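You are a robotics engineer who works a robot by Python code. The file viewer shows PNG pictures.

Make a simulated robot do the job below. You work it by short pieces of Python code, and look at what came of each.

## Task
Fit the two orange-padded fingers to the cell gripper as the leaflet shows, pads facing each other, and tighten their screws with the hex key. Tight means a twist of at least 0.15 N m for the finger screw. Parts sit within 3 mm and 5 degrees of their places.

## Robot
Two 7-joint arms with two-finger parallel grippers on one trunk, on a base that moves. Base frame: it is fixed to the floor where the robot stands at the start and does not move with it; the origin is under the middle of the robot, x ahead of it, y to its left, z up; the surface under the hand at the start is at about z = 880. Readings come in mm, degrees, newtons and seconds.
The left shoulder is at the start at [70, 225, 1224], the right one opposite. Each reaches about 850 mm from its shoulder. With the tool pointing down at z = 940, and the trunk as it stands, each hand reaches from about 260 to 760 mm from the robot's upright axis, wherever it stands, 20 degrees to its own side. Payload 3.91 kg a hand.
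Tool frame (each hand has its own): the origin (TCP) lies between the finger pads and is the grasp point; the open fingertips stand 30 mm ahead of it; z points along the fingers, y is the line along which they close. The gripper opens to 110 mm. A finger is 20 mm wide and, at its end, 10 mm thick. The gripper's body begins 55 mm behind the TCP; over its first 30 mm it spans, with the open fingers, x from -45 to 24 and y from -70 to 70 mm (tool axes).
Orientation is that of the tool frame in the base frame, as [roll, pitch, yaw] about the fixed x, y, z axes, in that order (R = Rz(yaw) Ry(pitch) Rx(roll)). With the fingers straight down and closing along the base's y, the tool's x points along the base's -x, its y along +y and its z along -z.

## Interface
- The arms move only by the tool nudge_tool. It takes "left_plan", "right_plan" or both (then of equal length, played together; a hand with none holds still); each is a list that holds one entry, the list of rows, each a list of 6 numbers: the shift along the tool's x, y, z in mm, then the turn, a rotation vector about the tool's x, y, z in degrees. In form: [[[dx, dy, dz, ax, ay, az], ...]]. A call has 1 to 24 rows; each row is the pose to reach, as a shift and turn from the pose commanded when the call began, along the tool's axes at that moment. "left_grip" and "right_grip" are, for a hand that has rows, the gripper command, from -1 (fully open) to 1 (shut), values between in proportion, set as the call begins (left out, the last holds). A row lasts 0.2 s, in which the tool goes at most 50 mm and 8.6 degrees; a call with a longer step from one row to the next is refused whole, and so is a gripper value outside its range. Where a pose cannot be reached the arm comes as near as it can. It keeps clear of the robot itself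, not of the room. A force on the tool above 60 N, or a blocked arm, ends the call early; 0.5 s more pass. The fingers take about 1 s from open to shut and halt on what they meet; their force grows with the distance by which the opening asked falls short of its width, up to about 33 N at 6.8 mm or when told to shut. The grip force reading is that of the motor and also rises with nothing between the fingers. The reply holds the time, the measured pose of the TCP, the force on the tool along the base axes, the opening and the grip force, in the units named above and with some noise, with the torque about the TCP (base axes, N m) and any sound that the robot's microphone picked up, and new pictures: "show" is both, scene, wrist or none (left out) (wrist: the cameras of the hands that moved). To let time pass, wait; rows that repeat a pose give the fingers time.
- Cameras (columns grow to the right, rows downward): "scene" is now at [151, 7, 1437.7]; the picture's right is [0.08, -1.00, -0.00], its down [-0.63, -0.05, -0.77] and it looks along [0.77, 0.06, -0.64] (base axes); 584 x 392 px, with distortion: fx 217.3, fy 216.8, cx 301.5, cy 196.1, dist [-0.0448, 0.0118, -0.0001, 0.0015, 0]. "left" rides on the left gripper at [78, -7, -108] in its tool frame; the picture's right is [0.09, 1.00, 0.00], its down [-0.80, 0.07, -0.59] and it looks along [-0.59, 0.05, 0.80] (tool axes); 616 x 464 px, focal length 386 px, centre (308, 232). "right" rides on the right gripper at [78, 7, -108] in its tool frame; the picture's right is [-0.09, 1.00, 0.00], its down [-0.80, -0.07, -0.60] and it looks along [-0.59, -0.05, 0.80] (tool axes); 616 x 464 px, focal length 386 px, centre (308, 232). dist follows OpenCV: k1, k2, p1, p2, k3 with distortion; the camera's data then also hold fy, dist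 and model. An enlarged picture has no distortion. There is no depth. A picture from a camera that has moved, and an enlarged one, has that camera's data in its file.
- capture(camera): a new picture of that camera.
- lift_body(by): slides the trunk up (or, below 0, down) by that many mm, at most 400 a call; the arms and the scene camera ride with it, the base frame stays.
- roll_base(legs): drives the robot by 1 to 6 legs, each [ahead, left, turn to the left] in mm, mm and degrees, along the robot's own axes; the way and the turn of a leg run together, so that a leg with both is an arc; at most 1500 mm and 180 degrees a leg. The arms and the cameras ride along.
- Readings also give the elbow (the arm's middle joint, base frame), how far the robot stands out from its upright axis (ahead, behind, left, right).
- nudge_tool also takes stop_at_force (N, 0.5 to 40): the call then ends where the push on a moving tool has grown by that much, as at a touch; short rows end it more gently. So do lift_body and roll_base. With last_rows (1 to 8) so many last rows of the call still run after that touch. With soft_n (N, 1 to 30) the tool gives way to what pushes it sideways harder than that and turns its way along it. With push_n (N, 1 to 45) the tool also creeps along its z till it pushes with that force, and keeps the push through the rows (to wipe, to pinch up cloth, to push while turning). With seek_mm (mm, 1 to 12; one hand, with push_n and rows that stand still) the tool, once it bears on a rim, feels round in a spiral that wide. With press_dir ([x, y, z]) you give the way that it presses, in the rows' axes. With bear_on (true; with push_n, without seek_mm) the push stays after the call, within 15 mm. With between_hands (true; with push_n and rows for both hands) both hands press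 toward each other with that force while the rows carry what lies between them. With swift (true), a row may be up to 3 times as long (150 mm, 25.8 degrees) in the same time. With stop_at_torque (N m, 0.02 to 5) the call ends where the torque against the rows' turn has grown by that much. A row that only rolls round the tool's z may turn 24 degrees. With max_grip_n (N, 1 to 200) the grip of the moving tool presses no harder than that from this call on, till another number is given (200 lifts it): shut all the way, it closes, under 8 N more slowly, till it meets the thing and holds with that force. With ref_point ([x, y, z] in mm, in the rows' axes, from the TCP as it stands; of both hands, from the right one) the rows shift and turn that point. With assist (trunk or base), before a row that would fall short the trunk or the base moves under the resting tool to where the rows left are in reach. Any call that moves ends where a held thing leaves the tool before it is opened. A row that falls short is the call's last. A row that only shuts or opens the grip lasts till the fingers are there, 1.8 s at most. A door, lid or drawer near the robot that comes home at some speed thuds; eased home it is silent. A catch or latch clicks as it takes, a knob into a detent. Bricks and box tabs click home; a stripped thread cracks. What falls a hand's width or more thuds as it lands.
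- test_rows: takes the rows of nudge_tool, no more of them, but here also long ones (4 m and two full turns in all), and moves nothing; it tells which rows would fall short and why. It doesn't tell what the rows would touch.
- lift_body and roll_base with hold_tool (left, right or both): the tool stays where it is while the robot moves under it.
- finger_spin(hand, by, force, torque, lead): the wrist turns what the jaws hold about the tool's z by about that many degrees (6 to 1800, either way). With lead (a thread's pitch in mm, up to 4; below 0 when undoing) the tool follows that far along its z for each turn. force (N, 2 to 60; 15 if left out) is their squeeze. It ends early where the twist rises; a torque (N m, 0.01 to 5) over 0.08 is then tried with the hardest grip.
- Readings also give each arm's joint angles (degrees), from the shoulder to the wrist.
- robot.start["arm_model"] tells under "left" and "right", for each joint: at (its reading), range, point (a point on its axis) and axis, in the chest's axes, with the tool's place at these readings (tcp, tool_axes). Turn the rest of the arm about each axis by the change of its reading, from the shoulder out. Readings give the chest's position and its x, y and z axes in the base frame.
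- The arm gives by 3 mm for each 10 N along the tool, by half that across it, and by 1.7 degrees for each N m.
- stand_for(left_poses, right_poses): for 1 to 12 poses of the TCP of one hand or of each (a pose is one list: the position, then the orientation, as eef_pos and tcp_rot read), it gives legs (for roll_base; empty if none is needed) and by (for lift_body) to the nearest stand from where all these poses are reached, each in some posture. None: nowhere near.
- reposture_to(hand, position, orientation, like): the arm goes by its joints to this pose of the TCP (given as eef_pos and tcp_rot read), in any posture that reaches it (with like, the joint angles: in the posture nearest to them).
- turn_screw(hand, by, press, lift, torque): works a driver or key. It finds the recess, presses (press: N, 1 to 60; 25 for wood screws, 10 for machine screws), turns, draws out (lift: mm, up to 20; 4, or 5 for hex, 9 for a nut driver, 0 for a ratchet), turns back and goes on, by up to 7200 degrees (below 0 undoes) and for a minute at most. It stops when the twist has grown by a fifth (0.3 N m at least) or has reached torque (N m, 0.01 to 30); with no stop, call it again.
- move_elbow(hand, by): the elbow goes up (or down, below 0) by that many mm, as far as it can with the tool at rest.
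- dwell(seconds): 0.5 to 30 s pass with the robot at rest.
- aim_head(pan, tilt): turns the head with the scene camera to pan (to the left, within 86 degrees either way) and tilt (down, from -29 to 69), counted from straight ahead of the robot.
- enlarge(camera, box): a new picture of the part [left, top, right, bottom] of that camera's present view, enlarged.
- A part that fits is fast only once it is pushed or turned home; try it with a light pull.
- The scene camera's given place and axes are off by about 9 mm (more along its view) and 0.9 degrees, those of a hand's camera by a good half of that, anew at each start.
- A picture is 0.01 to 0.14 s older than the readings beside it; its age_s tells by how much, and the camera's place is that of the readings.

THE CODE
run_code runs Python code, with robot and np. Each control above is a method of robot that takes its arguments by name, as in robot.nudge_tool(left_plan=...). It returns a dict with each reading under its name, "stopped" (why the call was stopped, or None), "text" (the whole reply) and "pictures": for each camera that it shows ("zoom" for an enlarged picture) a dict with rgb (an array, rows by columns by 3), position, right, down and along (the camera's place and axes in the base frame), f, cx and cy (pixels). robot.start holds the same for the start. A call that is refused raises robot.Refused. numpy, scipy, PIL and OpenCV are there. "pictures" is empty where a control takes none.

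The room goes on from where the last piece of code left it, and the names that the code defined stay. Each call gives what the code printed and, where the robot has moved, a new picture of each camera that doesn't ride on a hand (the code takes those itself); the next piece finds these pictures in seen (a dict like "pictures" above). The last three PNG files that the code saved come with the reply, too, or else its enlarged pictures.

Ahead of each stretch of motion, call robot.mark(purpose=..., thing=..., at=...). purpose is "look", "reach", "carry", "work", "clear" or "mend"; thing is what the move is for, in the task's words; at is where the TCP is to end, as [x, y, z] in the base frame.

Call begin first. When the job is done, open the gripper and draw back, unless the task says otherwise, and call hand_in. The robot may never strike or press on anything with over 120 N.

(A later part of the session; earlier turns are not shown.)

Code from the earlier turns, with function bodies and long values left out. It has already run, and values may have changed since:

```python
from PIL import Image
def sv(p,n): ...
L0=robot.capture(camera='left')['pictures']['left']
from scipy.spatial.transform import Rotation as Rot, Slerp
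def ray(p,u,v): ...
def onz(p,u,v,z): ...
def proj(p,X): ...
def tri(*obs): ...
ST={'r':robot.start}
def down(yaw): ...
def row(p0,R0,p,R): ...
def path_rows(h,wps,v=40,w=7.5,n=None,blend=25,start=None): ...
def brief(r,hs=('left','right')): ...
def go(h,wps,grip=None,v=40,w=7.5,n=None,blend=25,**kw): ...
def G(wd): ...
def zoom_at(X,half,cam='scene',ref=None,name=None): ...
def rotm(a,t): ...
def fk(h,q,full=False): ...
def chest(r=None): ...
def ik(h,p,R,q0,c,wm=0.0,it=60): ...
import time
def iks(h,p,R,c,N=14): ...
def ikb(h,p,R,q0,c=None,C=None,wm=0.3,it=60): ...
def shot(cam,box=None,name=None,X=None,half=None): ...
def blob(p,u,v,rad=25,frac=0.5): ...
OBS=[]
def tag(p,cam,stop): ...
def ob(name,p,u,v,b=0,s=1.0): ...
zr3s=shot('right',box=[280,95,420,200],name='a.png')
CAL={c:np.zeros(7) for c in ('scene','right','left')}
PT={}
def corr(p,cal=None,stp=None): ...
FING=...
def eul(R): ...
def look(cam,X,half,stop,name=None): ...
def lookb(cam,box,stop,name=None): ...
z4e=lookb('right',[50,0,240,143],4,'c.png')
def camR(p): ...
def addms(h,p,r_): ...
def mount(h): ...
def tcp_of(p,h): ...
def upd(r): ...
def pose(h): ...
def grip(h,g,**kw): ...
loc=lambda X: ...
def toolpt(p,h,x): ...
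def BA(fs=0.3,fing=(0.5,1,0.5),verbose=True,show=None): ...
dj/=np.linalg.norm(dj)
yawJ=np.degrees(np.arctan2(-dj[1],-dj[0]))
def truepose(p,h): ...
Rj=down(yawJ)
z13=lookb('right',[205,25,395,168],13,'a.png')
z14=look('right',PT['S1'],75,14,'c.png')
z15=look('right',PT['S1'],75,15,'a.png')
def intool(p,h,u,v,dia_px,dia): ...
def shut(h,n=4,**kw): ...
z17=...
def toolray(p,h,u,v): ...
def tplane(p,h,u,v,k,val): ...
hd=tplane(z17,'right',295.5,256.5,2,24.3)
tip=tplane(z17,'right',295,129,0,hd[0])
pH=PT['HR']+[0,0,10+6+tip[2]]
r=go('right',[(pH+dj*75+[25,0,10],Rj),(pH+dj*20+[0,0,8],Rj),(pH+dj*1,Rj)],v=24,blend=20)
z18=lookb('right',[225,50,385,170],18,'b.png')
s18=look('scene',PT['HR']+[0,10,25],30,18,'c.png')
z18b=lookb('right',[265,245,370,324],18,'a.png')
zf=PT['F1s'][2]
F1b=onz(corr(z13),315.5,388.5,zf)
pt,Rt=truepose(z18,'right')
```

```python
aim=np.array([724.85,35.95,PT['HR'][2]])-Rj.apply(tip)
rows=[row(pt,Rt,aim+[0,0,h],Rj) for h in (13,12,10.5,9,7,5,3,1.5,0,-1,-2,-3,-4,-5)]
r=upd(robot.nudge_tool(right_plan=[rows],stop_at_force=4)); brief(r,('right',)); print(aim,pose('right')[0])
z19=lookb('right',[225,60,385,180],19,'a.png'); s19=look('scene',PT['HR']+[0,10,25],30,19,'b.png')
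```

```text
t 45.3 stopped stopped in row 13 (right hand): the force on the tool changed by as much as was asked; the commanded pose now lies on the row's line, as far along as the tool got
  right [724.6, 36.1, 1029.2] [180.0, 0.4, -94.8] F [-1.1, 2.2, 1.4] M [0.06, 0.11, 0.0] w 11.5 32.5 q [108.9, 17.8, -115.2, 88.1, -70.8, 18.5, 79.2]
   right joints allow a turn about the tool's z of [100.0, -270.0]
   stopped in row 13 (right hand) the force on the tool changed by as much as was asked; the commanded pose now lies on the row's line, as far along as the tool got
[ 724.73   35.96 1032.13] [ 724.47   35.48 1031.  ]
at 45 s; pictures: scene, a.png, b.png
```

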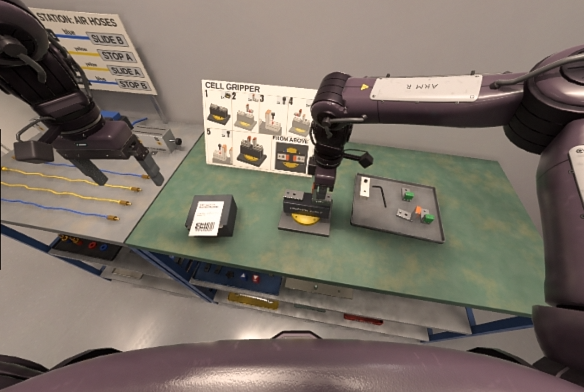

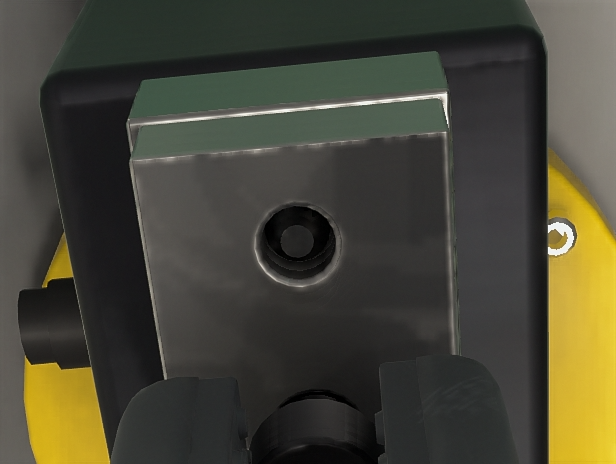

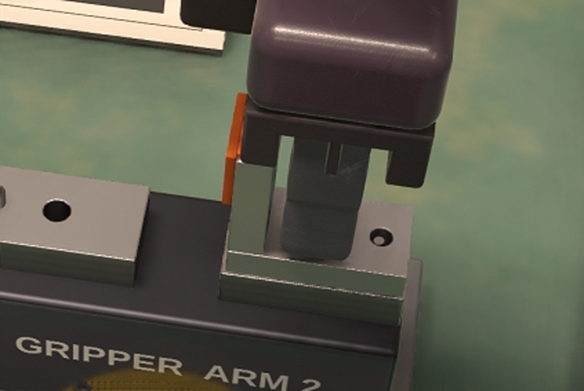

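```python
zk=PT['K6'][2]; print(PT['K6'])
c=corr(zr3s); kt=onz(c,96.5,31,zk); kb=onz(c,105.5,295,zk); ks=onz(c,213,328,zk); print(kt,kb,ks)
c=corr(z4e); a1,a2,a3=onz(c,393,5,zk),onz(c,150,292,zk),onz(c,250,441,zk); print(a1,a2,a3)
uK=(kt-kb)/np.linalg.norm(kt-kb)+(a1-a2)/np.linalg.norm(a1-a2); uK/=np.linalg.norm(uK); yawK=np.degrees(np.arctan2(-uK[1],-uK[0])); print(uK,yawK,(kt-PT['K6'])@uK,(a1-PT['K6'])@uK,(ks-PT['K6'])@uK,(a3-PT['K6'])@uK,np.cross(uK,ks-PT['K6']))
qRk=ikb('right',[815,-192,960],down(yawK),ST['r']['right_joint angles'])[0]; print(qRk)
qLs=ikb('left',[725,36,1110],down(90),[106,-8,-118,56,-73,30,55]); print(qLs)
def hand_poses(K,psi,tau,rho,sg=1,sR=35,sL=90):
    RR=down(psi)*Rot.from_euler('y',-tau,degrees=True)*Rot.from_euler('x',rho,degrees=True); M=RR.as_matrix()
    zL=M[:,0]; yL=sg*M[:,2]; RL=Rot.from_matrix(np.array([np.cross(yL,zL),yL,zL]).T)
    return np.array(K)-28*M[:,2],RR,np.array(K)-(sL-sR)*zL,RL
res=[];t0=time.time()
for K in ([700,-40,1120],[700,20,1140],[640,0,1120]):
  for psi in (60,80,100):
    for tau in (30,45,60):
      for rho in (-25,0,25):
        pR,RR,pL,RL=hand_poses(K,psi,tau,rho)
        a=ikb('right',pR,RR,qRk,it=40); b=ikb('left',pL,RL,[110,10,-118,70,-73,30,130],it=40)
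        if a[1]<.5 and b[1]<.5: res.append((min(a[2],b[2]),K,psi,tau,rho,a[0].round(),b[0].round()))
res.sort(key=lambda x:-x[0])
for x in res[:14]: print(round(x[0]),*x[1:])
print(time.time()-t0)
```

```text
[ 828.72 -189.37  890.07]
[ 780.93 -190.42  890.07] [ 859.67 -189.12  890.07] [ 871.   -156.48  890.07]
[ 782.18 -190.55  890.07] [ 860.8  -188.68  890.07] [ 871.55 -156.41  890.07]
[-1.   -0.02  0.  ] 1.1523437430011332 47.79965274709848 46.555590513968454 -42.93706146664504 -43.48741075929623 [ -0.     0.   -32.03]
[  97.69   37.17 -117.72   67.22  -70.79   14.54  124.78]
(array([ 120.88,   -9.18, -119.78,   69.32,  -68.05,   40.51, -106.66]), np.float64(2.591930174494518e-13), np.float64(13.818965480414786), array([ 517.19,  250.73, 1427.51]))
20 [700, 20, 1140] 60 30 0 [115.  52. -97. 118. -64.  12. 107.] [ 100.   17. -100.   64.  -61.   69.  122.]
20 [700, 20, 1140] 100 30 25 [105.  60. -89. 124. -60.   4.  71.] [ 66.  39. -54. 107. -58.  11. 134.]
19 [700, 20, 1140] 80 30 0 [114.  51. -99. 111. -63.  24.  84.] [ 79.  32. -67.  87. -65.  35. 139.]
19 [700, -40, 1120] 80 30 0 [ 113.   61. -101.  112.  -65.   25.   75.] [ 75.  23. -65.  83. -65.  27. 139.]
19 [700, -40, 1120] 60 30 0 [112.  63. -97. 120. -65.  12.  98.] [ 96.   9. -96.  58. -60.  64. 123.]
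19 [700, -40, 1120] 100 30 25 [ 99.  71. -86. 125. -60.   7.  61.] [ 63.  29. -55. 103. -59.   2. 132.]
18 [700, 20, 1140] 100 45 25 [ 90.  70. -81. 125. -47.   9.  67.] [ 86.  34. -69. 102. -66.  13. 143.]
18 [640, 0, 1120] 80 30 0 [111.  61. -96. 125. -64.  20.  88.] [ 67.  34. -57. 101. -66.  24. 144.]
18 [700, 20, 1140] 60 45 0 [ 94.  66. -81. 126. -54.   3. 100.] [ 109.   14. -104.   67.  -63.   62.  125.]
18 [700, -40, 1120] 100 45 25 [ 87.  80. -81. 125. -46.  15.  58.] [ 82.  23. -67.  98. -66.   4. 143.]
17 [700, -40, 1120] 60 45 0 [ 90.  77. -80. 127. -52.   8.  90.] [ 105.    5. -101.   61.  -63.   58.  127.]
16 [700, 20, 1140] 80 45 0 [ 96.  63. -84. 115. -54.  21.  78.] [ 94.  27. -79.  86. -68.  33. 145.]
16 [700, 20, 1140] 60 30 -25 [ 110.   50. -100.  100.  -62.   40.   92.] [ 99.  16. -97.  61. -68.  68. 141.]
16 [700, -40, 1120] 60 30 -25 [ 111.   57. -104.  100.  -64.   42.   83.] [ 94.   7. -92.  54. -68.  62. 142.]
2.6390881538391113
at 45 s; pictures: none, as the robot has not moved
```

```python
p0,R0_=pose('right')
robot.mark(purpose='clear',thing='first finger screw',at=list(map(float,p0+[0,-10,35])))
r=grip('right',G(24))
z20=lookb('right',[240,130,380,235],20,'a.png')
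Rk=down(yawK); sR=27; gK=PT['K6']+uK*(47-sR); pK=gK+[0,0,-6+31.5]
robot.mark(purpose='reach',thing='hex key',at=list(map(float,pK)))
p0,R0_=pose('right')
r=go('right',[(p0+dj*6+[0,0,28],Rj),(p0+dj*40+[3,0,40],Rj),(pK+[-10,25,75],down(yawK+12)),(pK+[0,0,18],Rk)],v=32,blend=22)
print(pose('right')[0],pK)
R21=lookb('right',[0,0,616,464],21,'b.png'); s21=look('scene',PT['HR']+[0,10,25],30,21,'c.png'); print(proj(corr(R21),PT['K6']),proj(corr(R21),gK))
```

```text
t 46.5 stopped None
  right [724.3, 36.1, 1028.3] [-179.8, -0.2, -94.9] F [0.2, 1.2, -0.7] M [-0.02, -0.05, 0.01] w 24.7 0.0 q [109.0, 17.3, -115.4, 87.7, -71.2, 18.5, 79.2]
   left_mean force [0.1, 0.2, 0.03]
   right_mean force [-0.96, 0.92, 0.48]
   right joints allow a turn about the tool's z of [100.0, -270.0]
t 50.7 stopped None
  right [810.8, -189.8, 931.5] [179.5, 0.2, -178.5] F [0.2, 1.0, -0.5] M [0.02, 0.0, -0.03] w 24.7 0.1 q [95.0, 36.7, -118.9, 67.4, -66.7, 13.7, 125.8]
   right joints allow a turn about the tool's z of [50.0, -310.0]
[ 809.72 -187.03  932.12] [ 808.72 -189.77  915.57]
[303.68 207.81] [298.92 164.02]
at 51 s; pictures: scene, a.png, b.png, c.png
```

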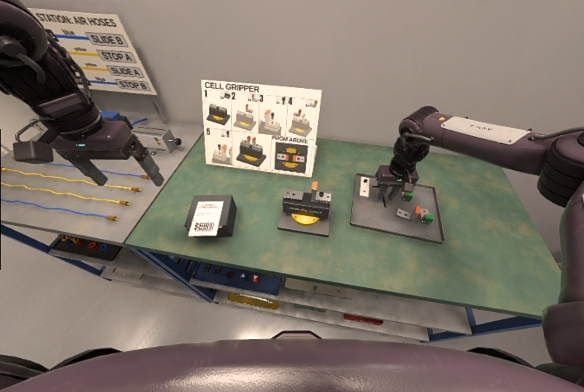

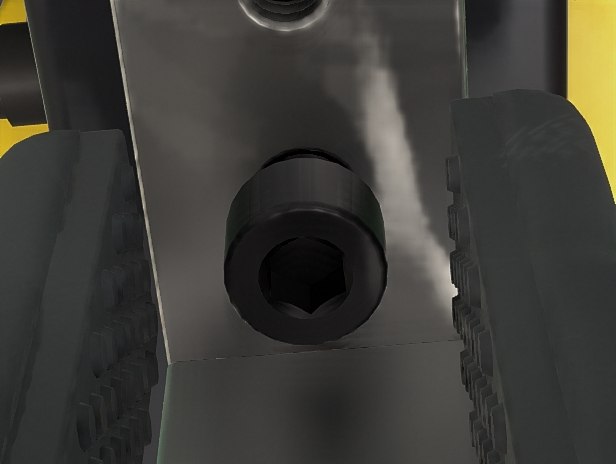

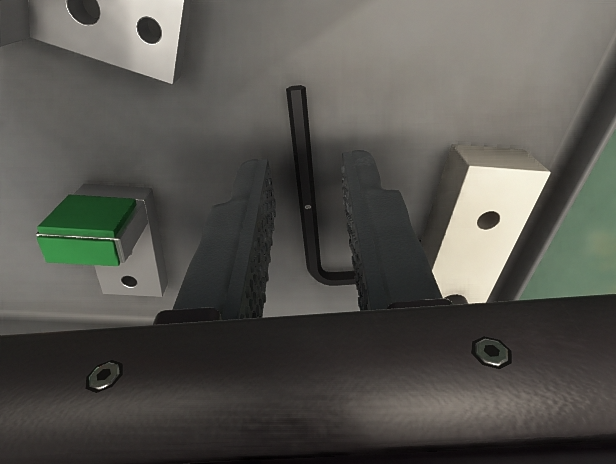

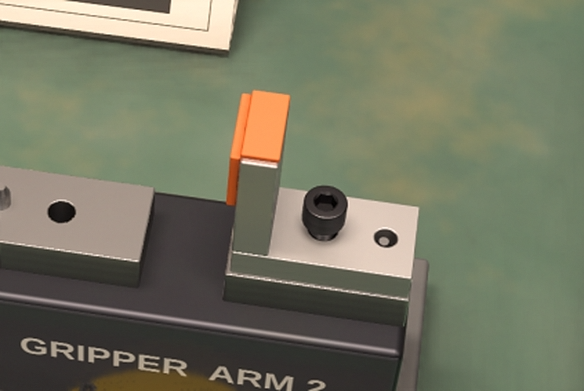

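```python
z21=lookb('right',[180,75,460,286],21,'a.png'); z21b=lookb('right',[40,0,190,113],21,'b.png'); z21c=lookb('right',[256,168,360,246],21,'c.png')
ob('Bs',z21b,(149-40)*4.107,30*4.107,80,s=3)
g=z21c['rgb'].mean(2)[200:262,275:335]; m=g>g.min()+.5*(g.max()-g.min()); ys,xs=np.nonzero(m); print(xs.mean()+275,ys.mean()+200,m.sum())
```

```text
Bs (447.663, 123.21000000000001) [448.15 123.22  94.   120.23]
307.0952380952381 231.20634920634922 441
at 51 s; pictures: a.png, b.png, c.png
```

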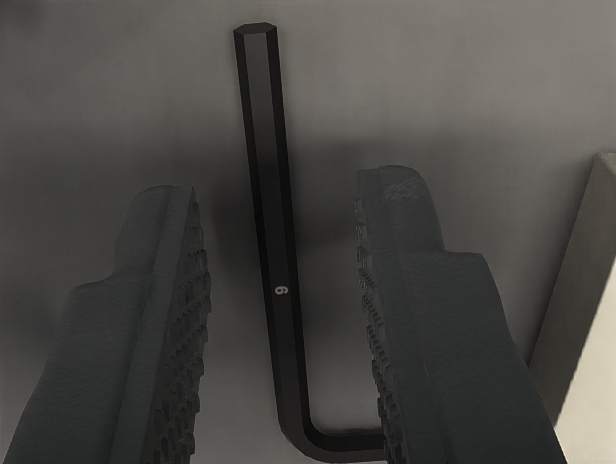

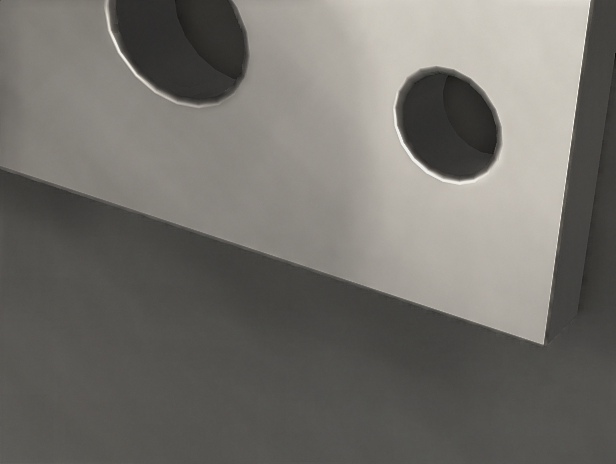

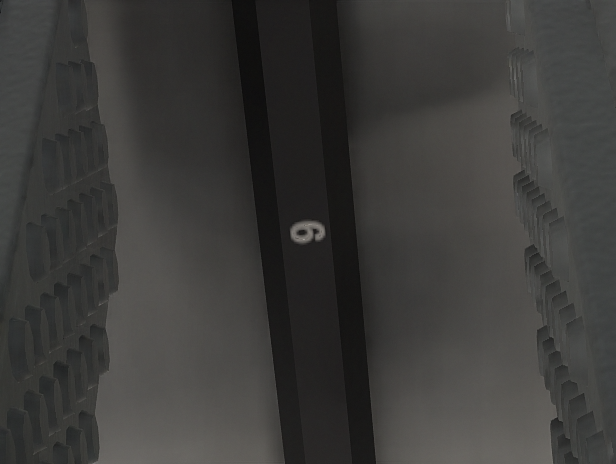

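```python
ob('K6',z21c,307.3,231.5,s=1.5); OBS[-2]=('Bs',z21b,449,124.5,2)
ob('T1',z20,305.5,275.5,s=2); ob('T1',s21,325,199.5); ob('HL',s21,61,212,22); ob('F1s',s21,385.5,238)
OBS=[o for o in OBS if o[0]!='T1']
BA(show=['K6','Bs','Bb','HR'])
pt,Rt=truepose(z21,'right'); zk=PT['K6'][2]; kt=onz(corr(z21),257,34,zk); uK=kt-PT['K6']; L6=np.linalg.norm(uK); uK/=L6; yawK=np.degrees(np.arctan2(-uK[1],-uK[0])); print(pt,kt,L6,yawK)
print('short axis',(onz(corr(z21),370,455,zk)-kt)@uK)
Rk=down(yawK); gK=kt-uK*sR; pK=gK+[0,0,-6+31.5]
rows=[row(pt,Rt,pK+[0,0,h],Rk) for h in (13,9,5.5,3,1.5,0.5,-.5,-1.5,-2.5,-3.5)]
r=upd(robot.nudge_tool(right_plan=[rows],stop_at_force=3)); brief(r,('right',)); print(pK,pose('right')[0])
z22=lookb('right',[180,75,460,286],22,'a.png')
```

```text
HL (61, 212) [ 61.04 211.82  21.21  27.98]
cost 41.7 dof 151 finger [ 9.69 55.12 29.98] [0.16 0.49 0.5 ]
scene [ 1.59  1.3  -6.9   0.05  0.81 -0.42 -0.02] [1.96 2.02 2.8  0.17 0.17 0.12 0.29]
right [-0.19  1.03 19.46  0.97  0.17  0.44  0.1 ] [0.37 0.46 1.35 0.12 0.13 0.1  0.24]
left [-0.  0. -0.  0. -0.  0. -0.] [ 3.5  3.5 12.   0.5  0.5  0.5  0.3]
K6 [ 829.13 -188.47  888.91] [0.65 0.6  1.47]
Bs [ 759.79 -232.74  892.55] [0.61 0.58 1.38]
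Bb [ 752.42 -250.18  892.56] [0.66 0.6  1.38]
HR [725.13  36.86 983.01] [0.42 0.66 1.35]
big []
[ 809.69 -187.81  932.13] [ 781.75 -189.25  888.91] 47.38646843272454 0.945551415441958
short axis -91.2833490384643
t 52.9 stopped stopped in row 8 (right hand): the force on the tool changed by as much as was asked; the commanded pose now lies on the row's line, as far along as the tool got
  right [811.5, -187.6, 913.3] [-179.7, 0.1, -179.3] F [0.0, 0.1, 0.4] M [0.0, 0.0, 0.0] w 24.7 0.0 q [92.8, 35.5, -118.8, 65.9, -65.7, 12.5, 126.7]
   right joints allow a turn about the tool's z of [50.0, -310.0]
   stopped in row 8 (right hand) the force on the tool changed by as much as was asked; the commanded pose now lies on the row's line, as far along as the tool got
[ 808.74 -188.81  914.41] [ 810.69 -187.59  913.95]
at 53 s; pictures: scene, a.png
```

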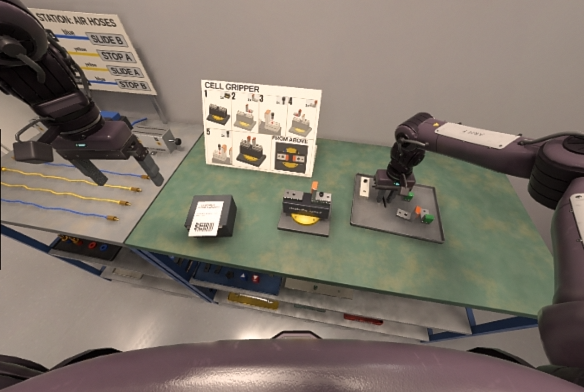

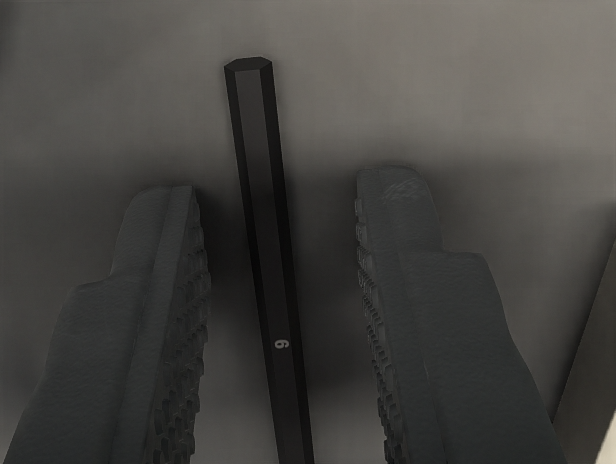

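```python
r=shut('right'); z23=lookb('right',[180,75,460,286],23,'a.png'); pKey,RKey=pose('right')
if 3<r['right_width']<9:
    robot.mark(purpose='carry',thing='hex key',at=[700,-35,1140])
    r=upd(robot.nudge_tool(right_plan=[[[0,0,-z,0,0,0] for z in (3,9,18,27,33)]])); brief(r,('right',))
    z24=lookb('right',[180,75,460,286],24,'b.png'); s24=look('scene',PT['K6']+[0,0,30],36,24,'c.png')
```

```text
t 54.2 stopped None
  right [808.8, -188.8, 913.9] [-179.8, 0.0, -179.3] F [0.9, 2.2, 1.5] M [0.08, -0.03, -0.03] w 5.6 33.1 q [92.8, 35.7, -118.8, 65.9, -65.6, 12.6, 126.6]
   left_mean force [0.08, 0.08, 0.15]
   right_mean force [-0.14, 0.98, 0.99]
   right joints allow a turn about the tool's z of [50.0, -310.0]
t 55.6 stopped None
  right [808.5, -187.8, 948.7] [-179.7, 0.0, -179.3] F [0.0, 1.3, 0.1] M [-0.02, 0.0, 0.0] w 5.6 33.2 q [96.4, 37.3, -117.4, 68.7, -69.8, 12.7, 126.7]
   right joints allow a turn about the tool's z of [50.0, -310.0]
at 56 s; pictures: scene, a.png, b.png, c.png
```

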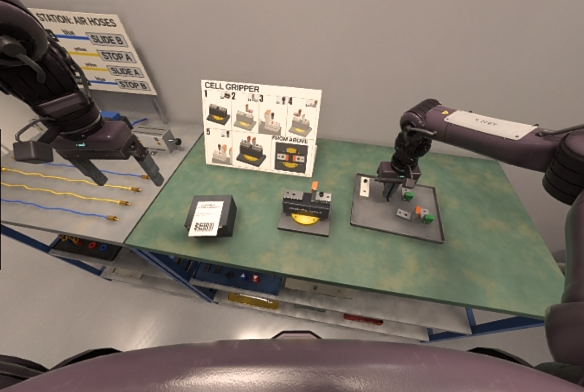

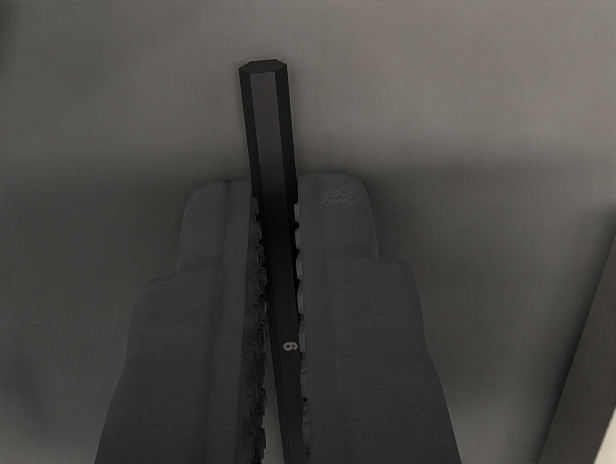

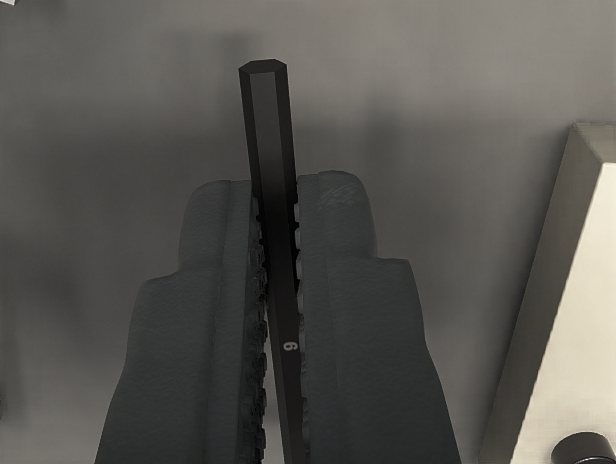

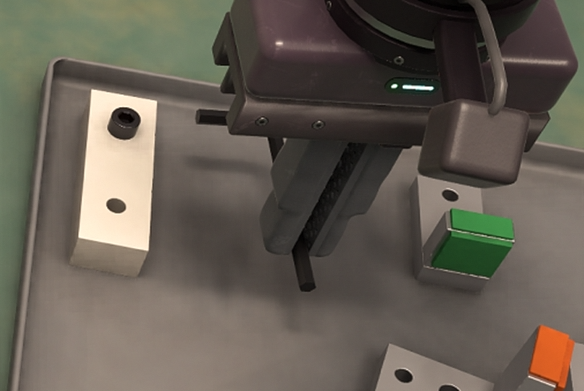

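```python
ktR=tplane(z24,'right',262.5,73,2,25.0); k6R=tplane(z24,'right',290,346.5,2,25.0); print(ktR,k6R,np.linalg.norm(ktR-k6R))
KH=[690,-10,1120]
pR,RR,pL,RL=hand_poses(KH,75,35,0,sR=28,sL=81); print(pR,eul(RR),pL,eul(RL))
zL=RL.apply([0,0,1]); pre=pL-62*zL
rr=path_rows('right',[(pose('right')[0]+[-10,10,70],down(15)),(pR,RR)],n=20,v=30,w=6)
rl=path_rows('left',[(pre-50*zL,RL),(pre,RL)],n=20,v=30,w=6)
t=robot.test_rows(left_plan=[rl],right_plan=[rr]); print(t['text'])
for rows in (rr,rl):
    a=np.array([[0]*6]+rows); print(np.linalg.norm(np.diff(a[:,:3],axis=0),axis=1).max(),np.linalg.norm(np.diff(a[:,3:],axis=0),axis=1).max())
print(ikb('right',pR,RR,ST['r']['right_joint angles']),ikb('left',pL,RL,ST['r']['left_joint angles']))
```

```text
[27.57  0.1  25.  ] [-19.58  -0.11  25.  ] 47.14633612437844
[ 685.84  -25.51 1142.94] [-180.0, 35.000000000000014, -104.99999999999999] [ 701.24   31.94 1150.4 ] [-125.00000000000001, 1.2722218725854067e-14, 165.00000000000003]
every row is in reach
23.005460939734615 4.611586214604106
21.817429017789443 3.7113176172754256
(array([103.61,  62.43, -90.97, 117.84, -61.45,  17.59,  83.58]), np.float64(1.3427969157532163e-13), np.float64(22.554038324995474), array([ 466.86, -400.32, 1323.75])) (array([ 84.53,  25.56, -75.08,  82.61, -64.32,  35.68, 137.65]), np.float64(1.9951087258411333e-13), np.float64(19.67891484654666), array([ 522.35,  426.1 , 1265.07]))
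at 56 s; pictures: scene
```

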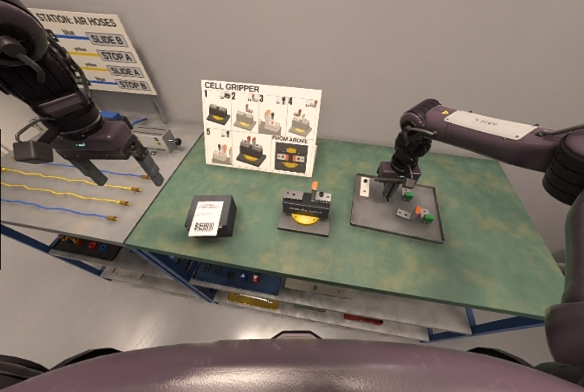

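```python
robot.mark(purpose='carry',thing='hex key',at=list(map(float,pR)))
r=upd(robot.nudge_tool(left_plan=[rl],right_plan=[rr],left_grip=G(26))); brief(r)
print(pose('right')[0],pR,pose('left')[0],pre)
L25=lookb('left',[0,0,616,464],25,'a.png'); R25=lookb('right',[0,0,616,464],25,'b.png'); s25=look('scene',pL+[0,0,-5],70,25,'c.png')
```

```text
t 60.8 stopped None
  left [713.4, 80.1, 1183.9] [-124.8, -0.1, 165.0] F [0.4, 0.4, -0.3] M [0.02, 0.03, 0.0] w 26.1 0.1 q [105.5, 33.5, -101.7, 87.1, -39.9, 53.2, 151.4]
  right [686.4, -28.5, 1141.3] [179.6, 35.2, -105.4] F [0.0, 0.6, -0.5] M [0.0, 0.0, -0.02] w 5.6 33.1 q [114.8, 62.5, -104.6, 118.9, -55.0, 19.8, 85.5]
   left joints allow a turn about the tool's z of [360.0, -40.0]
   right joints allow a turn about the tool's z of [90.0, -260.0]
[ 686.44  -29.83 1142.79] [ 685.84  -25.51 1142.94] [ 712.83   80.08 1185.05] [ 714.38   80.99 1185.96]
at 61 s; pictures: scene, a.png, b.png, c.png
```

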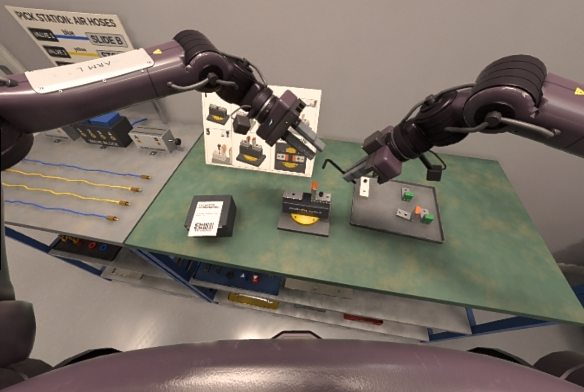

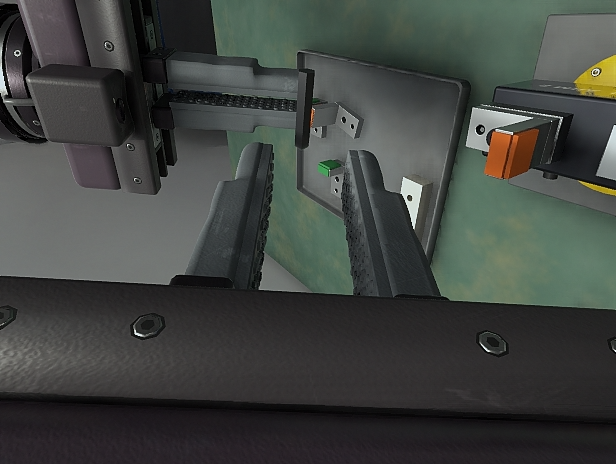

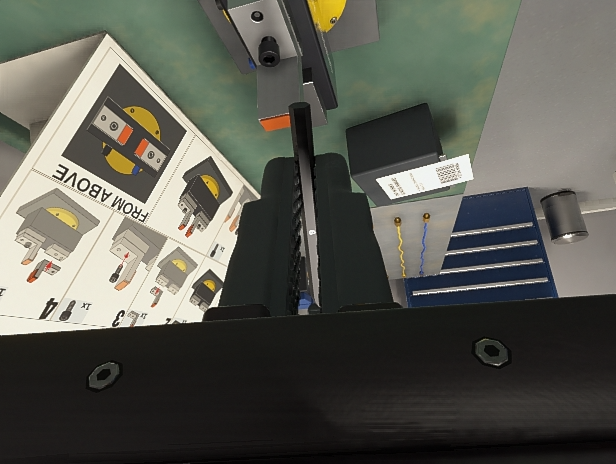

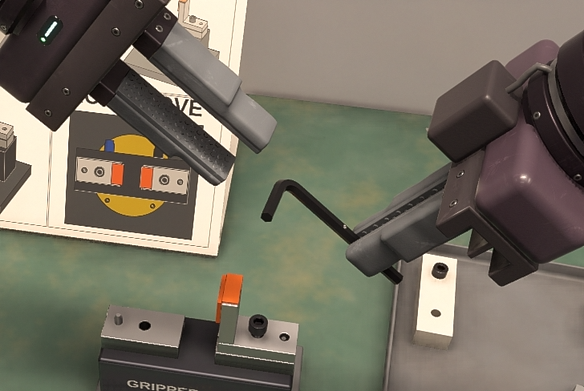

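```python
l25a=lookb('left',[245,120,385,225],25,'a.png'); l25b=lookb('left',[255,55,395,160],25,'b.png'); l25c=lookb('left',[455,85,565,168],25,'c.png')
z25=lookb('right',[215,0,325,83],25); z25k=lookb('right',[180,75,460,286],25); s25k=look('scene',pose('right')[0]+RR.apply([-20,5,28]),36,25); s25g=look('scene',PT['HR']+[0,30,10],36,25)
for n_ in ('Bs','Bb'): print(n_,proj(corr(l25b),PT[n_]))
print(proj(corr(l25c),PT['F1s']),proj(corr(z25),PT['F1s']))
```

```text
Bs [428.06 352.67]
Bb [392.01 323.57]
[103.8  329.46] [234.07  83.65]
at 61 s; pictures: a.png, b.png, c.png
```

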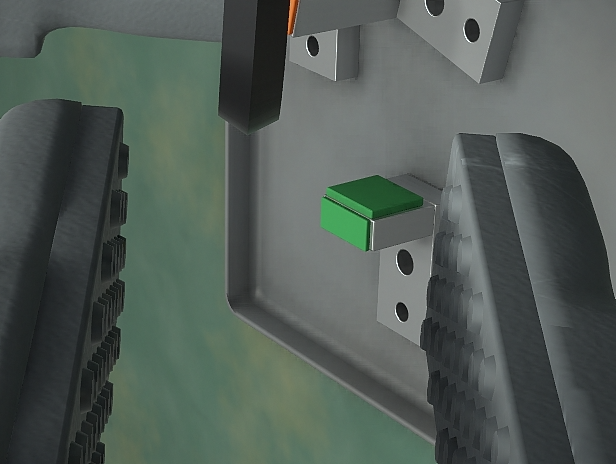

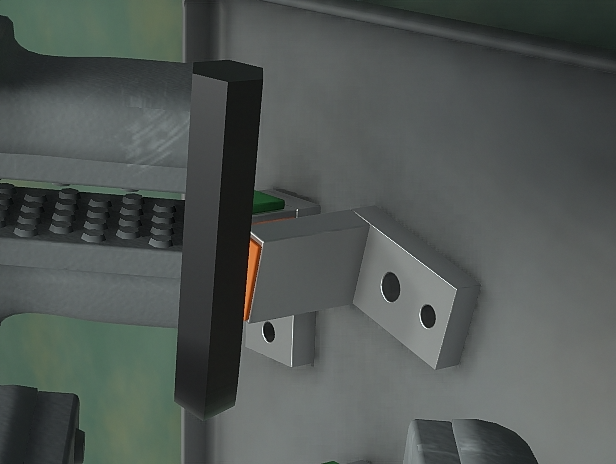

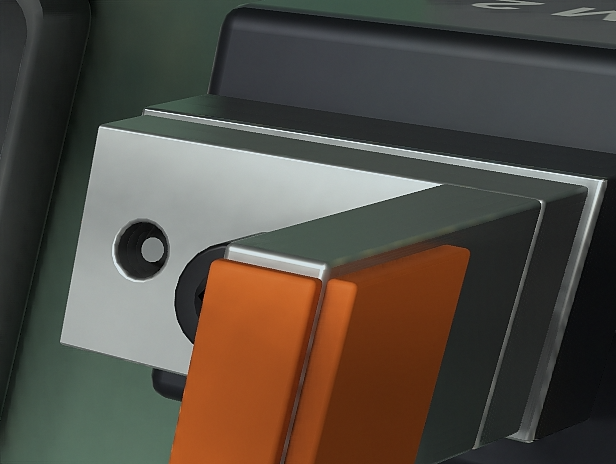

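```python
sv(z25,'a.png'); sv(s25k,'b.png'); sv(s25g,'c.png')
```

```text
at 61 s; pictures: a.png, b.png, c.png
```

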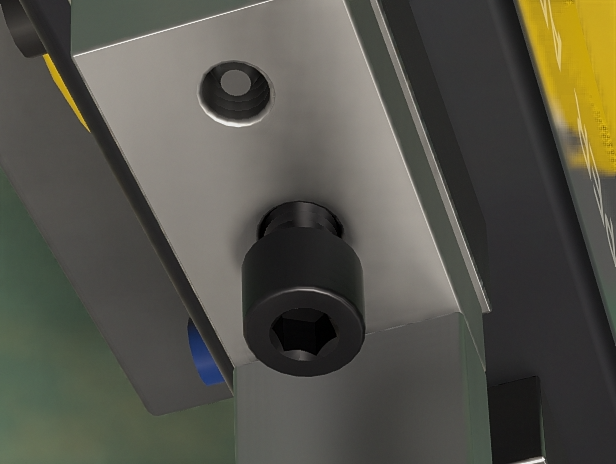

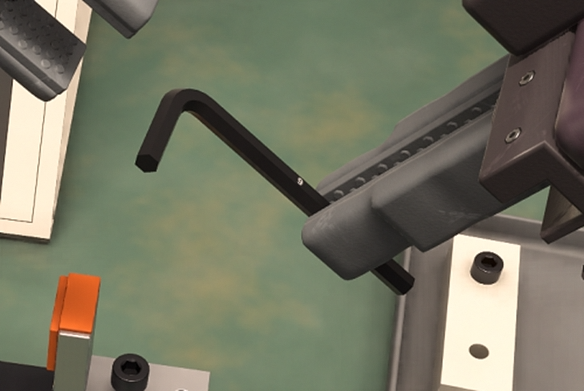

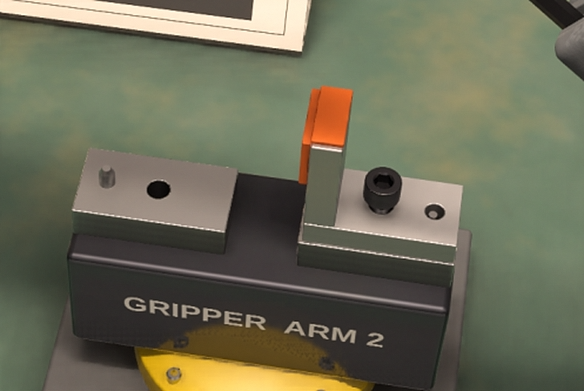

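```python
ob('PRt',z25,235,82.5,s=1.5);ob('F1s',z25,236.5,93.5,s=2);ob('T1',z25,304,334,s=2)
ob('T1',s25g,383,180);ob('F1s',s25g,435,211.5);ob('HL',s25g,159,189,20);ob('T1',s21,325,199.5)
ob('PRt',l25c,152.5,250,s=1.5);ob('F1s',l25c,140.5,250,s=2);ob('J1',l25c,144,109,s=2.5)
ob('Bb',l25b,390,287,s=1.5);ob('Bs',l25b,427.5,316,s=1.5);ob('KS',l25b,228,71,s=2);ob('KS',s25k,146.5,164,s=1.5);ob('K6h',s25k,299.5,181);ob('S2',s25k,488,264)
ob('K6h',z25k,290,346.5,s=1)
def scaled(p,k):
    q=dict(p); q.update(f=p['f']*k,cx=p['cx']*k,cy=p['cy']*k); return q
L0s=scaled(L0,4); tag(L0s,'left',0)
FING+=[(l25a,'left',(1,-13.2/55.15),(123,108)),(l25a,'left',(1,13.2/55.15),(456,133)),(L0s,'left',(1,-1),(154*4,135.5*4)),(L0s,'left',(1,1),(461*4,159.3*4))]
BA(show=['HR','HL','T1','KS','K6h','F1s','Bb','Bs','S2'])
pr,Rr=truepose(z25k,'right'); pl,Rl=truepose(l25b,'left'); print(pr,eul(Rr),pl,eul(Rl))
print('in right',Rr.inv().apply(PT['KS']-pr),Rr.inv().apply(PT['K6h']-pr))
print('in left',Rl.inv().apply(PT['KS']-pl),Rl.inv().apply(PT['K6h']-pl),Rl.inv().apply(pr+Rr.apply(ktR+[0,0,3])-pl))
im=Image.new('RGB',(1200,600)); im.paste(Image.fromarray(L0['rgb']).crop((120,120,180,190)).resize((480,560),Image.BICUBIC),(0,0)); im.paste(Image.fromarray(L0['rgb']).crop((435,140,495,210)).resize((480,560),Image.BICUBIC),(600,0)); im.save('a.png'); sv(z25k,'b.png')
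```

```text
HL (159, 189) [158.07 189.34  17.84  23.67]
cost 112.7 dof 184 finger [ 9.72 55.34 29.92] [0.15 0.35 0.48]
scene [ 1.57  1.31 -6.98  0.05  0.81 -0.44 -0.03] [1.64 1.45 2.57 0.13 0.15 0.11 0.29]
right [-0.18  1.04 19.41  0.97  0.17  0.43  0.09] [0.35 0.4  0.91 0.12 0.12 0.09 0.23]
left [-0.57  3.52  7.13 -0.57  0.02  0.44  0.51] [0.69 0.67 1.82 0.19 0.17 0.23 0.44]
HR [725.11  36.88 983.01] [0.36 0.52 0.85]
HL [732.09 116.69 983.01] [0.44 0.67 0.85]
T1 [ 725.23   36.89 1006.45] [0.41 0.54 0.85]
KS [ 671.81   44.88 1157.94] [0.7  0.76 0.85]
K6h [ 694.54   -0.22 1133.22] [0.5  0.66 0.77]
F1s [723.35  17.6  993.14] [0.35 0.49 0.83]
Bb [ 752.75 -250.34  892.57] [0.57 0.55 0.96]
Bs [ 759.92 -232.8   892.58] [0.53 0.52 0.96]
S2 [ 877.74 -126.13  909.63] [0.62 0.54 1.03]
big []
[ 686.19  -30.62 1142.73] [179.6274581918653, 35.18131570686781, -105.39906465363019] [ 713.37   78.7  1184.66] [-125.03080435224881, 0.035468715919008215, 164.83217255921556]
in right [-65.13  33.73  27.53] [-20.28  -0.15  25.94]
in left [31.28 -3.12 50.96] [-2.45 -4.43 95.94] [ -2.02  -2.25 143.78]
at 61 s; pictures: a.png, b.png
```

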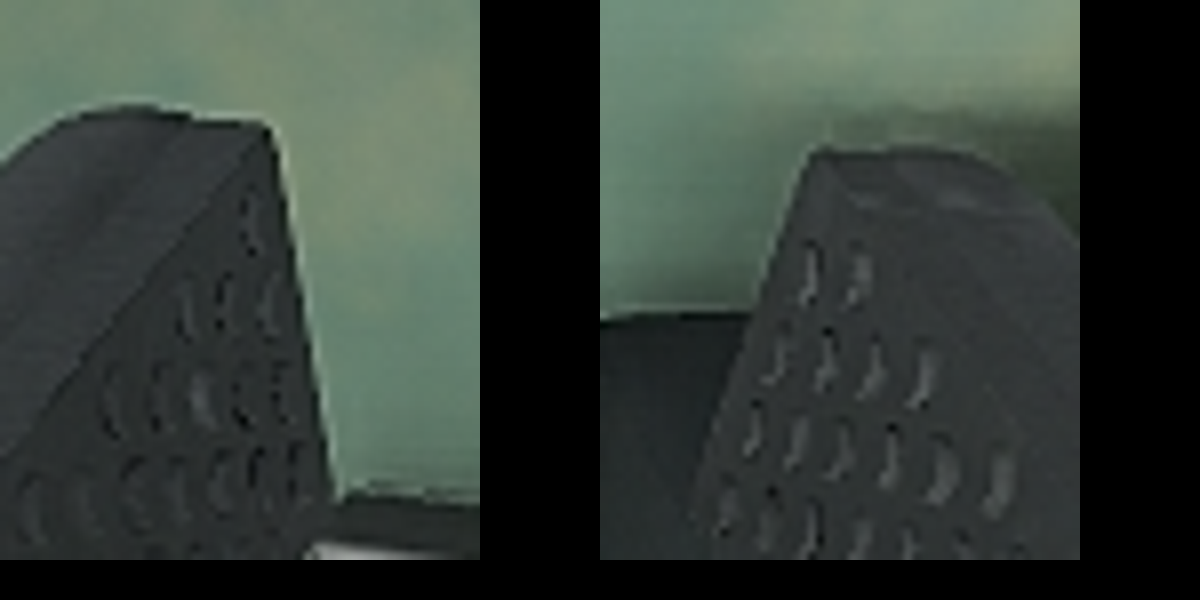

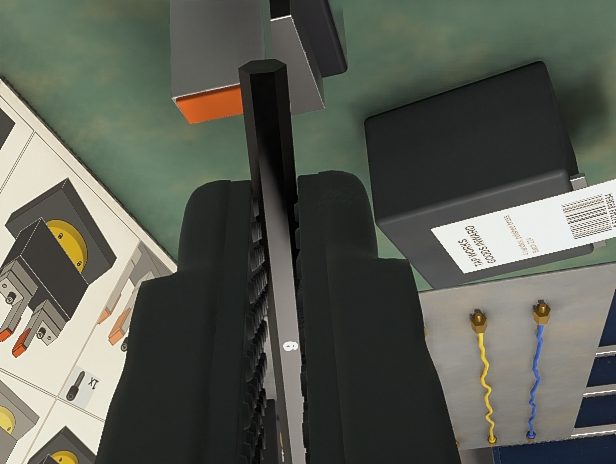

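```python
FING[-4:-2]=[(l25a,'left',(1,-13.5/55.3),(123,108)),(l25a,'left',(1,13.5/55.3),(456,133))]
FING+=[(L0s,'left',(-1,-1),((120+336/8)*4,(120+505/8)*4)),(L0s,'left',(-1,1),((435+84/8)*4,(140+495/8)*4))]
BA(verbose=False);BA(show=['HR','HL','T1','KS','K6h','F1s','Bb','Bs','S2'])
for p,h,(a,b),uv in FING: print(h,proj(corr(p,CAL[h],np.zeros(6)),toolpt(p,h,ST['fg']*[a,b,1]))-uv)
pr,Rr=truepose(z25k,'right'); pl,Rl=truepose(l25b,'left'); print(pr,eul(Rr),pl,eul(Rl))
print('in right',Rr.inv().apply(PT['KS']-pr),Rr.inv().apply(PT['K6h']-pr))
print('in left',Rl.inv().apply(PT['KS']-pl),Rl.inv().apply(PT['K6h']-pl),Rl.inv().apply(pr+Rr.apply(ktR+[0,0,3])-pl))
print('bend',[tplane(l25b,'left',206,419,2,zz) for zz in (52,55,58)],tplane(l25b,'left',227,82,2,48))
```

```text
cost 55.1 dof 188 finger [ 9.68 55.53 29.81] [0.13 0.29 0.49]
big []
cost 55.1 dof 188 finger [ 9.68 55.53 29.81] [0.13 0.29 0.49]
scene [ 1.96  1.71 -7.77  0.13  0.81 -0.42  0.01] [1.59 1.44 2.55 0.13 0.14 0.1  0.29]
right [-0.1   1.21 18.3   0.94  0.14  0.43  0.13] [0.35 0.4  0.74 0.11 0.12 0.09 0.23]
left [-0.4   3.3  13.02 -0.3  -0.03  0.45 -0.01] [0.48 0.54 0.94 0.17 0.16 0.17 0.29]
HR [724.85  36.4  984.16] [0.35 0.43 0.65]
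HL [731.81 116.14 984.16] [0.42 0.55 0.65]
T1 [ 725.08   36.44 1007.37] [0.39 0.45 0.69]
KS [ 673.08   44.12 1157.03] [0.57 0.67 0.74]
K6h [ 694.34   -0.73 1133.82] [0.49 0.59 0.69]
F1s [723.1   17.09 994.29] [0.33 0.39 0.64]
Bb [ 752.19 -250.48  893.66] [0.55 0.54 0.82]
Bs [ 759.54 -233.02  893.66] [0.51 0.52 0.82]
S2 [ 877.43 -126.5   910.79] [0.6  0.5  0.87]
big []
right [-0.89  0.4 ]
right [-0.65 -2.91]
right [-0.03  0.34]
right [0.27 0.39]
right [1.77 0.3 ]
left [ 1.12 -0.17]
left [-2.46 -0.93]
left [0.66 0.11]
left [-0.17 -4.8 ]
left [0.32 1.3 ]
left [0.04 2.38]
[ 686.33  -29.98 1142.67] [179.6201769054871, 35.23514089925412, -105.41661131852369] [ 713.49   80.33 1185.16] [-124.90671533619059, 0.003915811845764869, 165.04038787586904]
in right [-63.75  32.29  27.67] [-19.67  -0.11  24.72]
in left [29.7  -2.92 53.35] [-2.42 -5.55 97.66] [ -1.89  -1.99 144.87]
bend [array([-1.98, -2.52, 52.  ]), array([-3.36, -2.44, 55.  ]), array([-4.75, -2.36, 58.  ])] [30.17 -3.06 48.  ]
at 61 s; pictures: none, as the robot has not moved
```

```python
tp=pl+Rl.apply([-2.5,-2.6,63]); tR=Rl*Rot.from_rotvec([-0.35,0.3,0],degrees=True)
robot.mark(purpose='reach',thing='hex key',at=list(map(float,tp)))
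rows=path_rows('left',[(pl+Rl.apply([-2.5,-2.6,22]),tR),(tp,tR)],v=15,start=(pl,Rl),blend=8)
r=upd(robot.nudge_tool(left_plan=[rows])); brief(r)
L26=lookb('left',[0,0,616,464],26,'a.png'); l26=lookb('left',[180,90,440,286],26,'b.png'); s26=look('scene',tp+Rl.apply([0,0,25]),40,26,'c.png')
pl2,Rl2=pose('left'); pr2,Rr2=pose('right'); print(Rl2.inv().apply(pr2+Rr2.apply(ktR+[0,0,3])-pl2),Rl2.inv().apply(pr2+Rr2.apply([-63.7,0,27.7])-pl2))
```

```text
t 62.5 stopped None
  left [701.8, 29.9, 1152.7] [-125.4, -0.3, 164.5] F [0.2, -0.1, 0.6] M [-0.01, -0.02, 0.02] w 26.1 0.0 q [101.6, 27.8, -101.6, 87.5, -36.0, 47.0, 154.4]
  right [686.5, -28.8, 1141.2] [179.6, 35.2, -105.4] F [0.5, 0.2, -0.8] M [-0.03, 0.02, 0.0] w 5.6 32.7 q [114.8, 62.6, -104.6, 118.9, -55.0, 19.8, 85.5]
   left joints allow a turn about the tool's z of [360.0, -40.0]
[-1.62 -0.42 82.17] [-1.22 -0.62 -9.1 ]
at 63 s; pictures: scene, a.png, b.png, c.png
```

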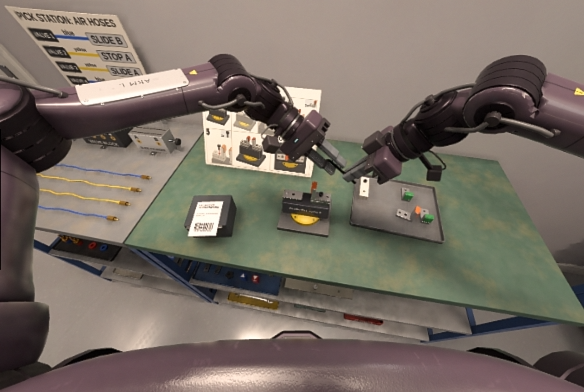

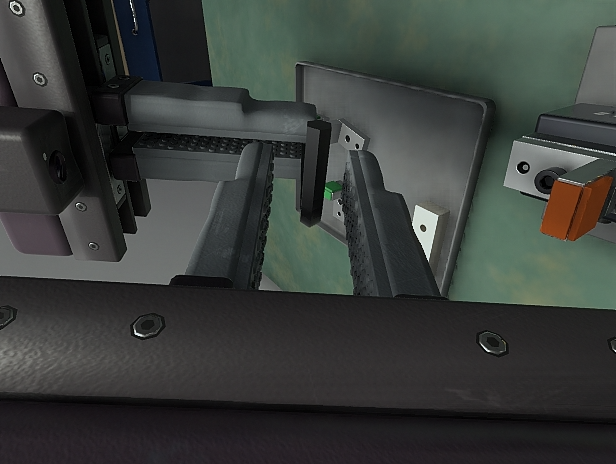

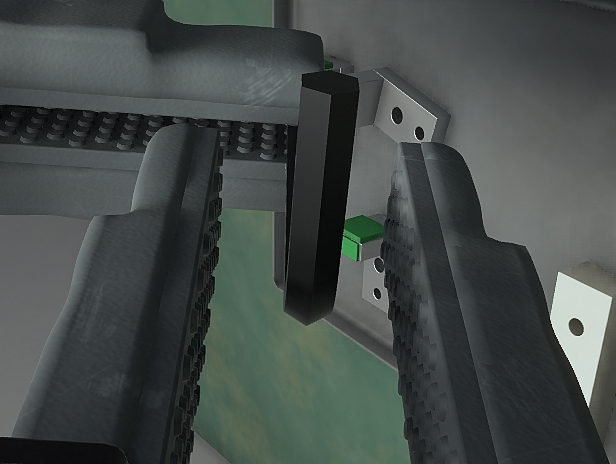

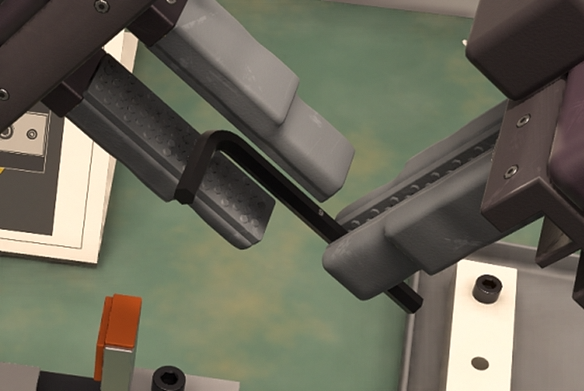

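```python
l26b=lookb('left',[265,105,370,184],26,'a.png'); l26c=lookb('left',[490,130,600,213],26,'b.png')
print(tplane(l26,'left',330,82,2,-9),tplane(l26,'left',308,324,2,-10.3))
print(intool(l26,'left',330,82,57,6),intool(l25b,'left',228,71,70,6))
pt,Rt=truepose(l26,'left'); X,e=tri((corr(l26),330.5,82.5),(corr(s26),185,198)); print(Rt.inv().apply(X-pt),e)
print(proj(corr(l26b),pt+Rt.apply([0,0,82])))
```

```text
[33.11 -0.34 -9.  ] [  3.16  -0.08 -10.3 ]
[32.36 -0.2  -7.04] [29.83 -2.91 52.88]
[32.21 -0.84 -8.38] [0.83 0.83]
[251.07  89.12]
at 63 s; pictures: a.png, b.png
```

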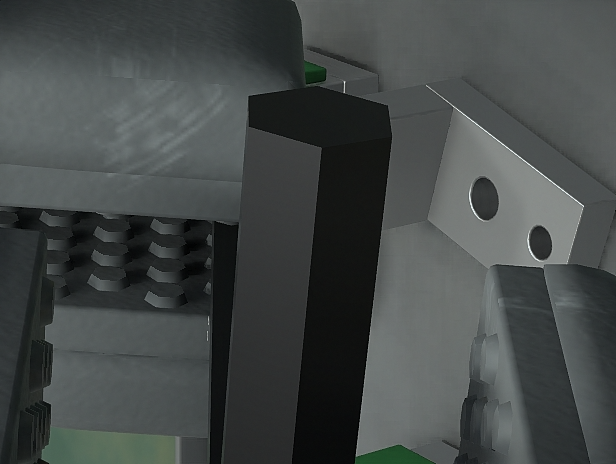

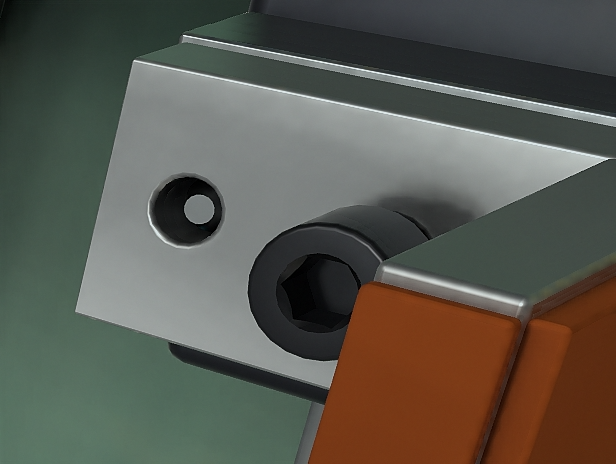

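```python
r=shut('left'); brief(r,('right',))
HO={'L':pose('left'),'R':pose('right')}
if 3<r['left_width']<8 and r['left_grasp_force']>20:
    robot.mark(purpose='clear',thing='hex key',at=[745,-267,990])
    r=grip('right',G(42)); brief(r,('left',))
l27=lookb('left',[265,105,370,184],27,'a.png'); s27=look('scene',tp+Rl.apply([0,0,40]),40,27,'b.png'); z27=lookb('right',[180,75,460,286],27,'c.png')
dB=PT['Bs']-PT['Bb']; dB[2]=0; dB/=np.linalg.norm(dB); yawB=np.degrees(np.arctan2(dB[1],dB[0])); pB=PT['Bb']-17*dB+[0,0,26]; print(pB,yawB)
pr,Rr=pose('right'); pl,Rl=pose('left'); Rs=down(yawJ-180); pS1=PT['T1']+[0,0,83+14]
rr=path_rows('right',[(pr+Rr.apply([0,0,-60]),Rr),(pB+[0,0,110],down(yawB)),(pB+[0,0,65],down(yawB))],n=20,v=25,w=6)
rl=[[0]*6]*3+path_rows('left',[(pS1+[0,-3,40],down(yawJ-172)),(pS1,Rs)],n=17,v=20,w=7)
print(robot.test_rows(left_plan=[rl],right_plan=[rr])['text'])
def steps(rows):
    a=np.array([[0]*6]+rows,float); R=Rot.from_rotvec(a[:,3:],degrees=True); return np.linalg.norm(np.diff(a[:,:3],axis=0),axis=1).max(),np.degrees((R[:-1].inv()*R[1:]).magnitude()).max()
print(steps(rr),steps(rl))
for x in rl: print(pl+Rl.apply(x[:3])+(Rl*Rot.from_rotvec(x[3:],degrees=True)).apply([0,0,83]),end=' ')
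```

```text
t 63.9 stopped None
  left [702.3, 30.0, 1152.9] [-125.4, -0.3, 164.5] F [0.2, 0.2, -0.2] M [0.02, 0.02, 0.01] w 5.3 32.9 q [101.7, 27.7, -101.7, 87.3, -36.1, 47.1, 154.4]
   left_mean force [0.04, 0.28, 0.24]
   right_mean force [-0.1, -0.4, -0.22]
   left joints allow a turn about the tool's z of [360.0, -40.0]
t 63.9 stopped None
  right [686.4, -28.9, 1141.4] [179.6, 35.3, -105.4] F [0.5, -1.0, 0.2] M [0.02, 0.02, 0.01] w 5.6 32.8 q [114.8, 62.6, -104.6, 118.9, -55.0, 19.8, 85.5]
   left_mean force [0.04, 0.28, 0.24]
   right_mean force [-0.1, -0.4, -0.22]
   left joints allow a turn about the tool's z of [360.0, -40.0]
t 65.9 stopped None
  right [686.4, -27.5, 1141.5] [179.6, 35.3, -105.4] F [0.0, -0.1, 0.4] M [-0.06, -0.02, -0.01] w 41.8 0.1 q [114.6, 62.3, -104.5, 118.8, -54.8, 19.6, 85.7]
   left_mean force [0.44, 0.05, -0.05]
   right_mean force [-0.36, -0.13, 0.5]
   right joints allow a turn about the tool's z of [90.0, -260.0]
t 65.9 stopped None
  left [701.8, 30.1, 1152.8] [-125.4, -0.3, 164.5] F [-0.3, -0.6, -0.1] M [0.01, 0.0, 0.0] w 5.3 32.6 q [101.7, 27.8, -101.7, 87.4, -36.1, 47.1, 154.4]
   left_mean force [0.44, 0.05, -0.05]
   right_mean force [-0.36, -0.13, 0.5]
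   right joints allow a turn about the tool's z of [90.0, -260.0]
[ 745.6  -266.14  919.66] 67.16695264510855
every row is in reach
(np.float64(20.820501802719225), np.float64(2.7828620235413966)) (np.float64(13.020491057406025), np.float64(6.784245739568629))
[ 682.93  -35.97 1103.23] [ 682.93  -35.97 1103.23] [ 682.93  -35.97 1103.23] [ 682.64  -34.51 1101.61] [ 682.25  -31.44 1098.41] [ 682.23  -26.51 1093.66] [ 682.88  -21.24 1089.06] [ 684.22  -15.71 1084.66] [ 686.27   -9.98 1080.5 ] [ 689.02   -4.13 1076.65] [ 692.45    1.76 1073.14] [ 696.54    7.62 1070.03] [ 701.27   13.36 1067.33] [ 706.59   18.92 1065.1 ] [ 712.45   24.21 1063.34] [ 718.7    29.23 1061.12] [ 724.46   33.92 1053.66] [ 725.08   34.99 1040.7 ] [ 725.08   35.95 1027.81] [ 725.08   36.44 1021.37]
at 66 s; pictures: scene, a.png, b.png, c.png
```

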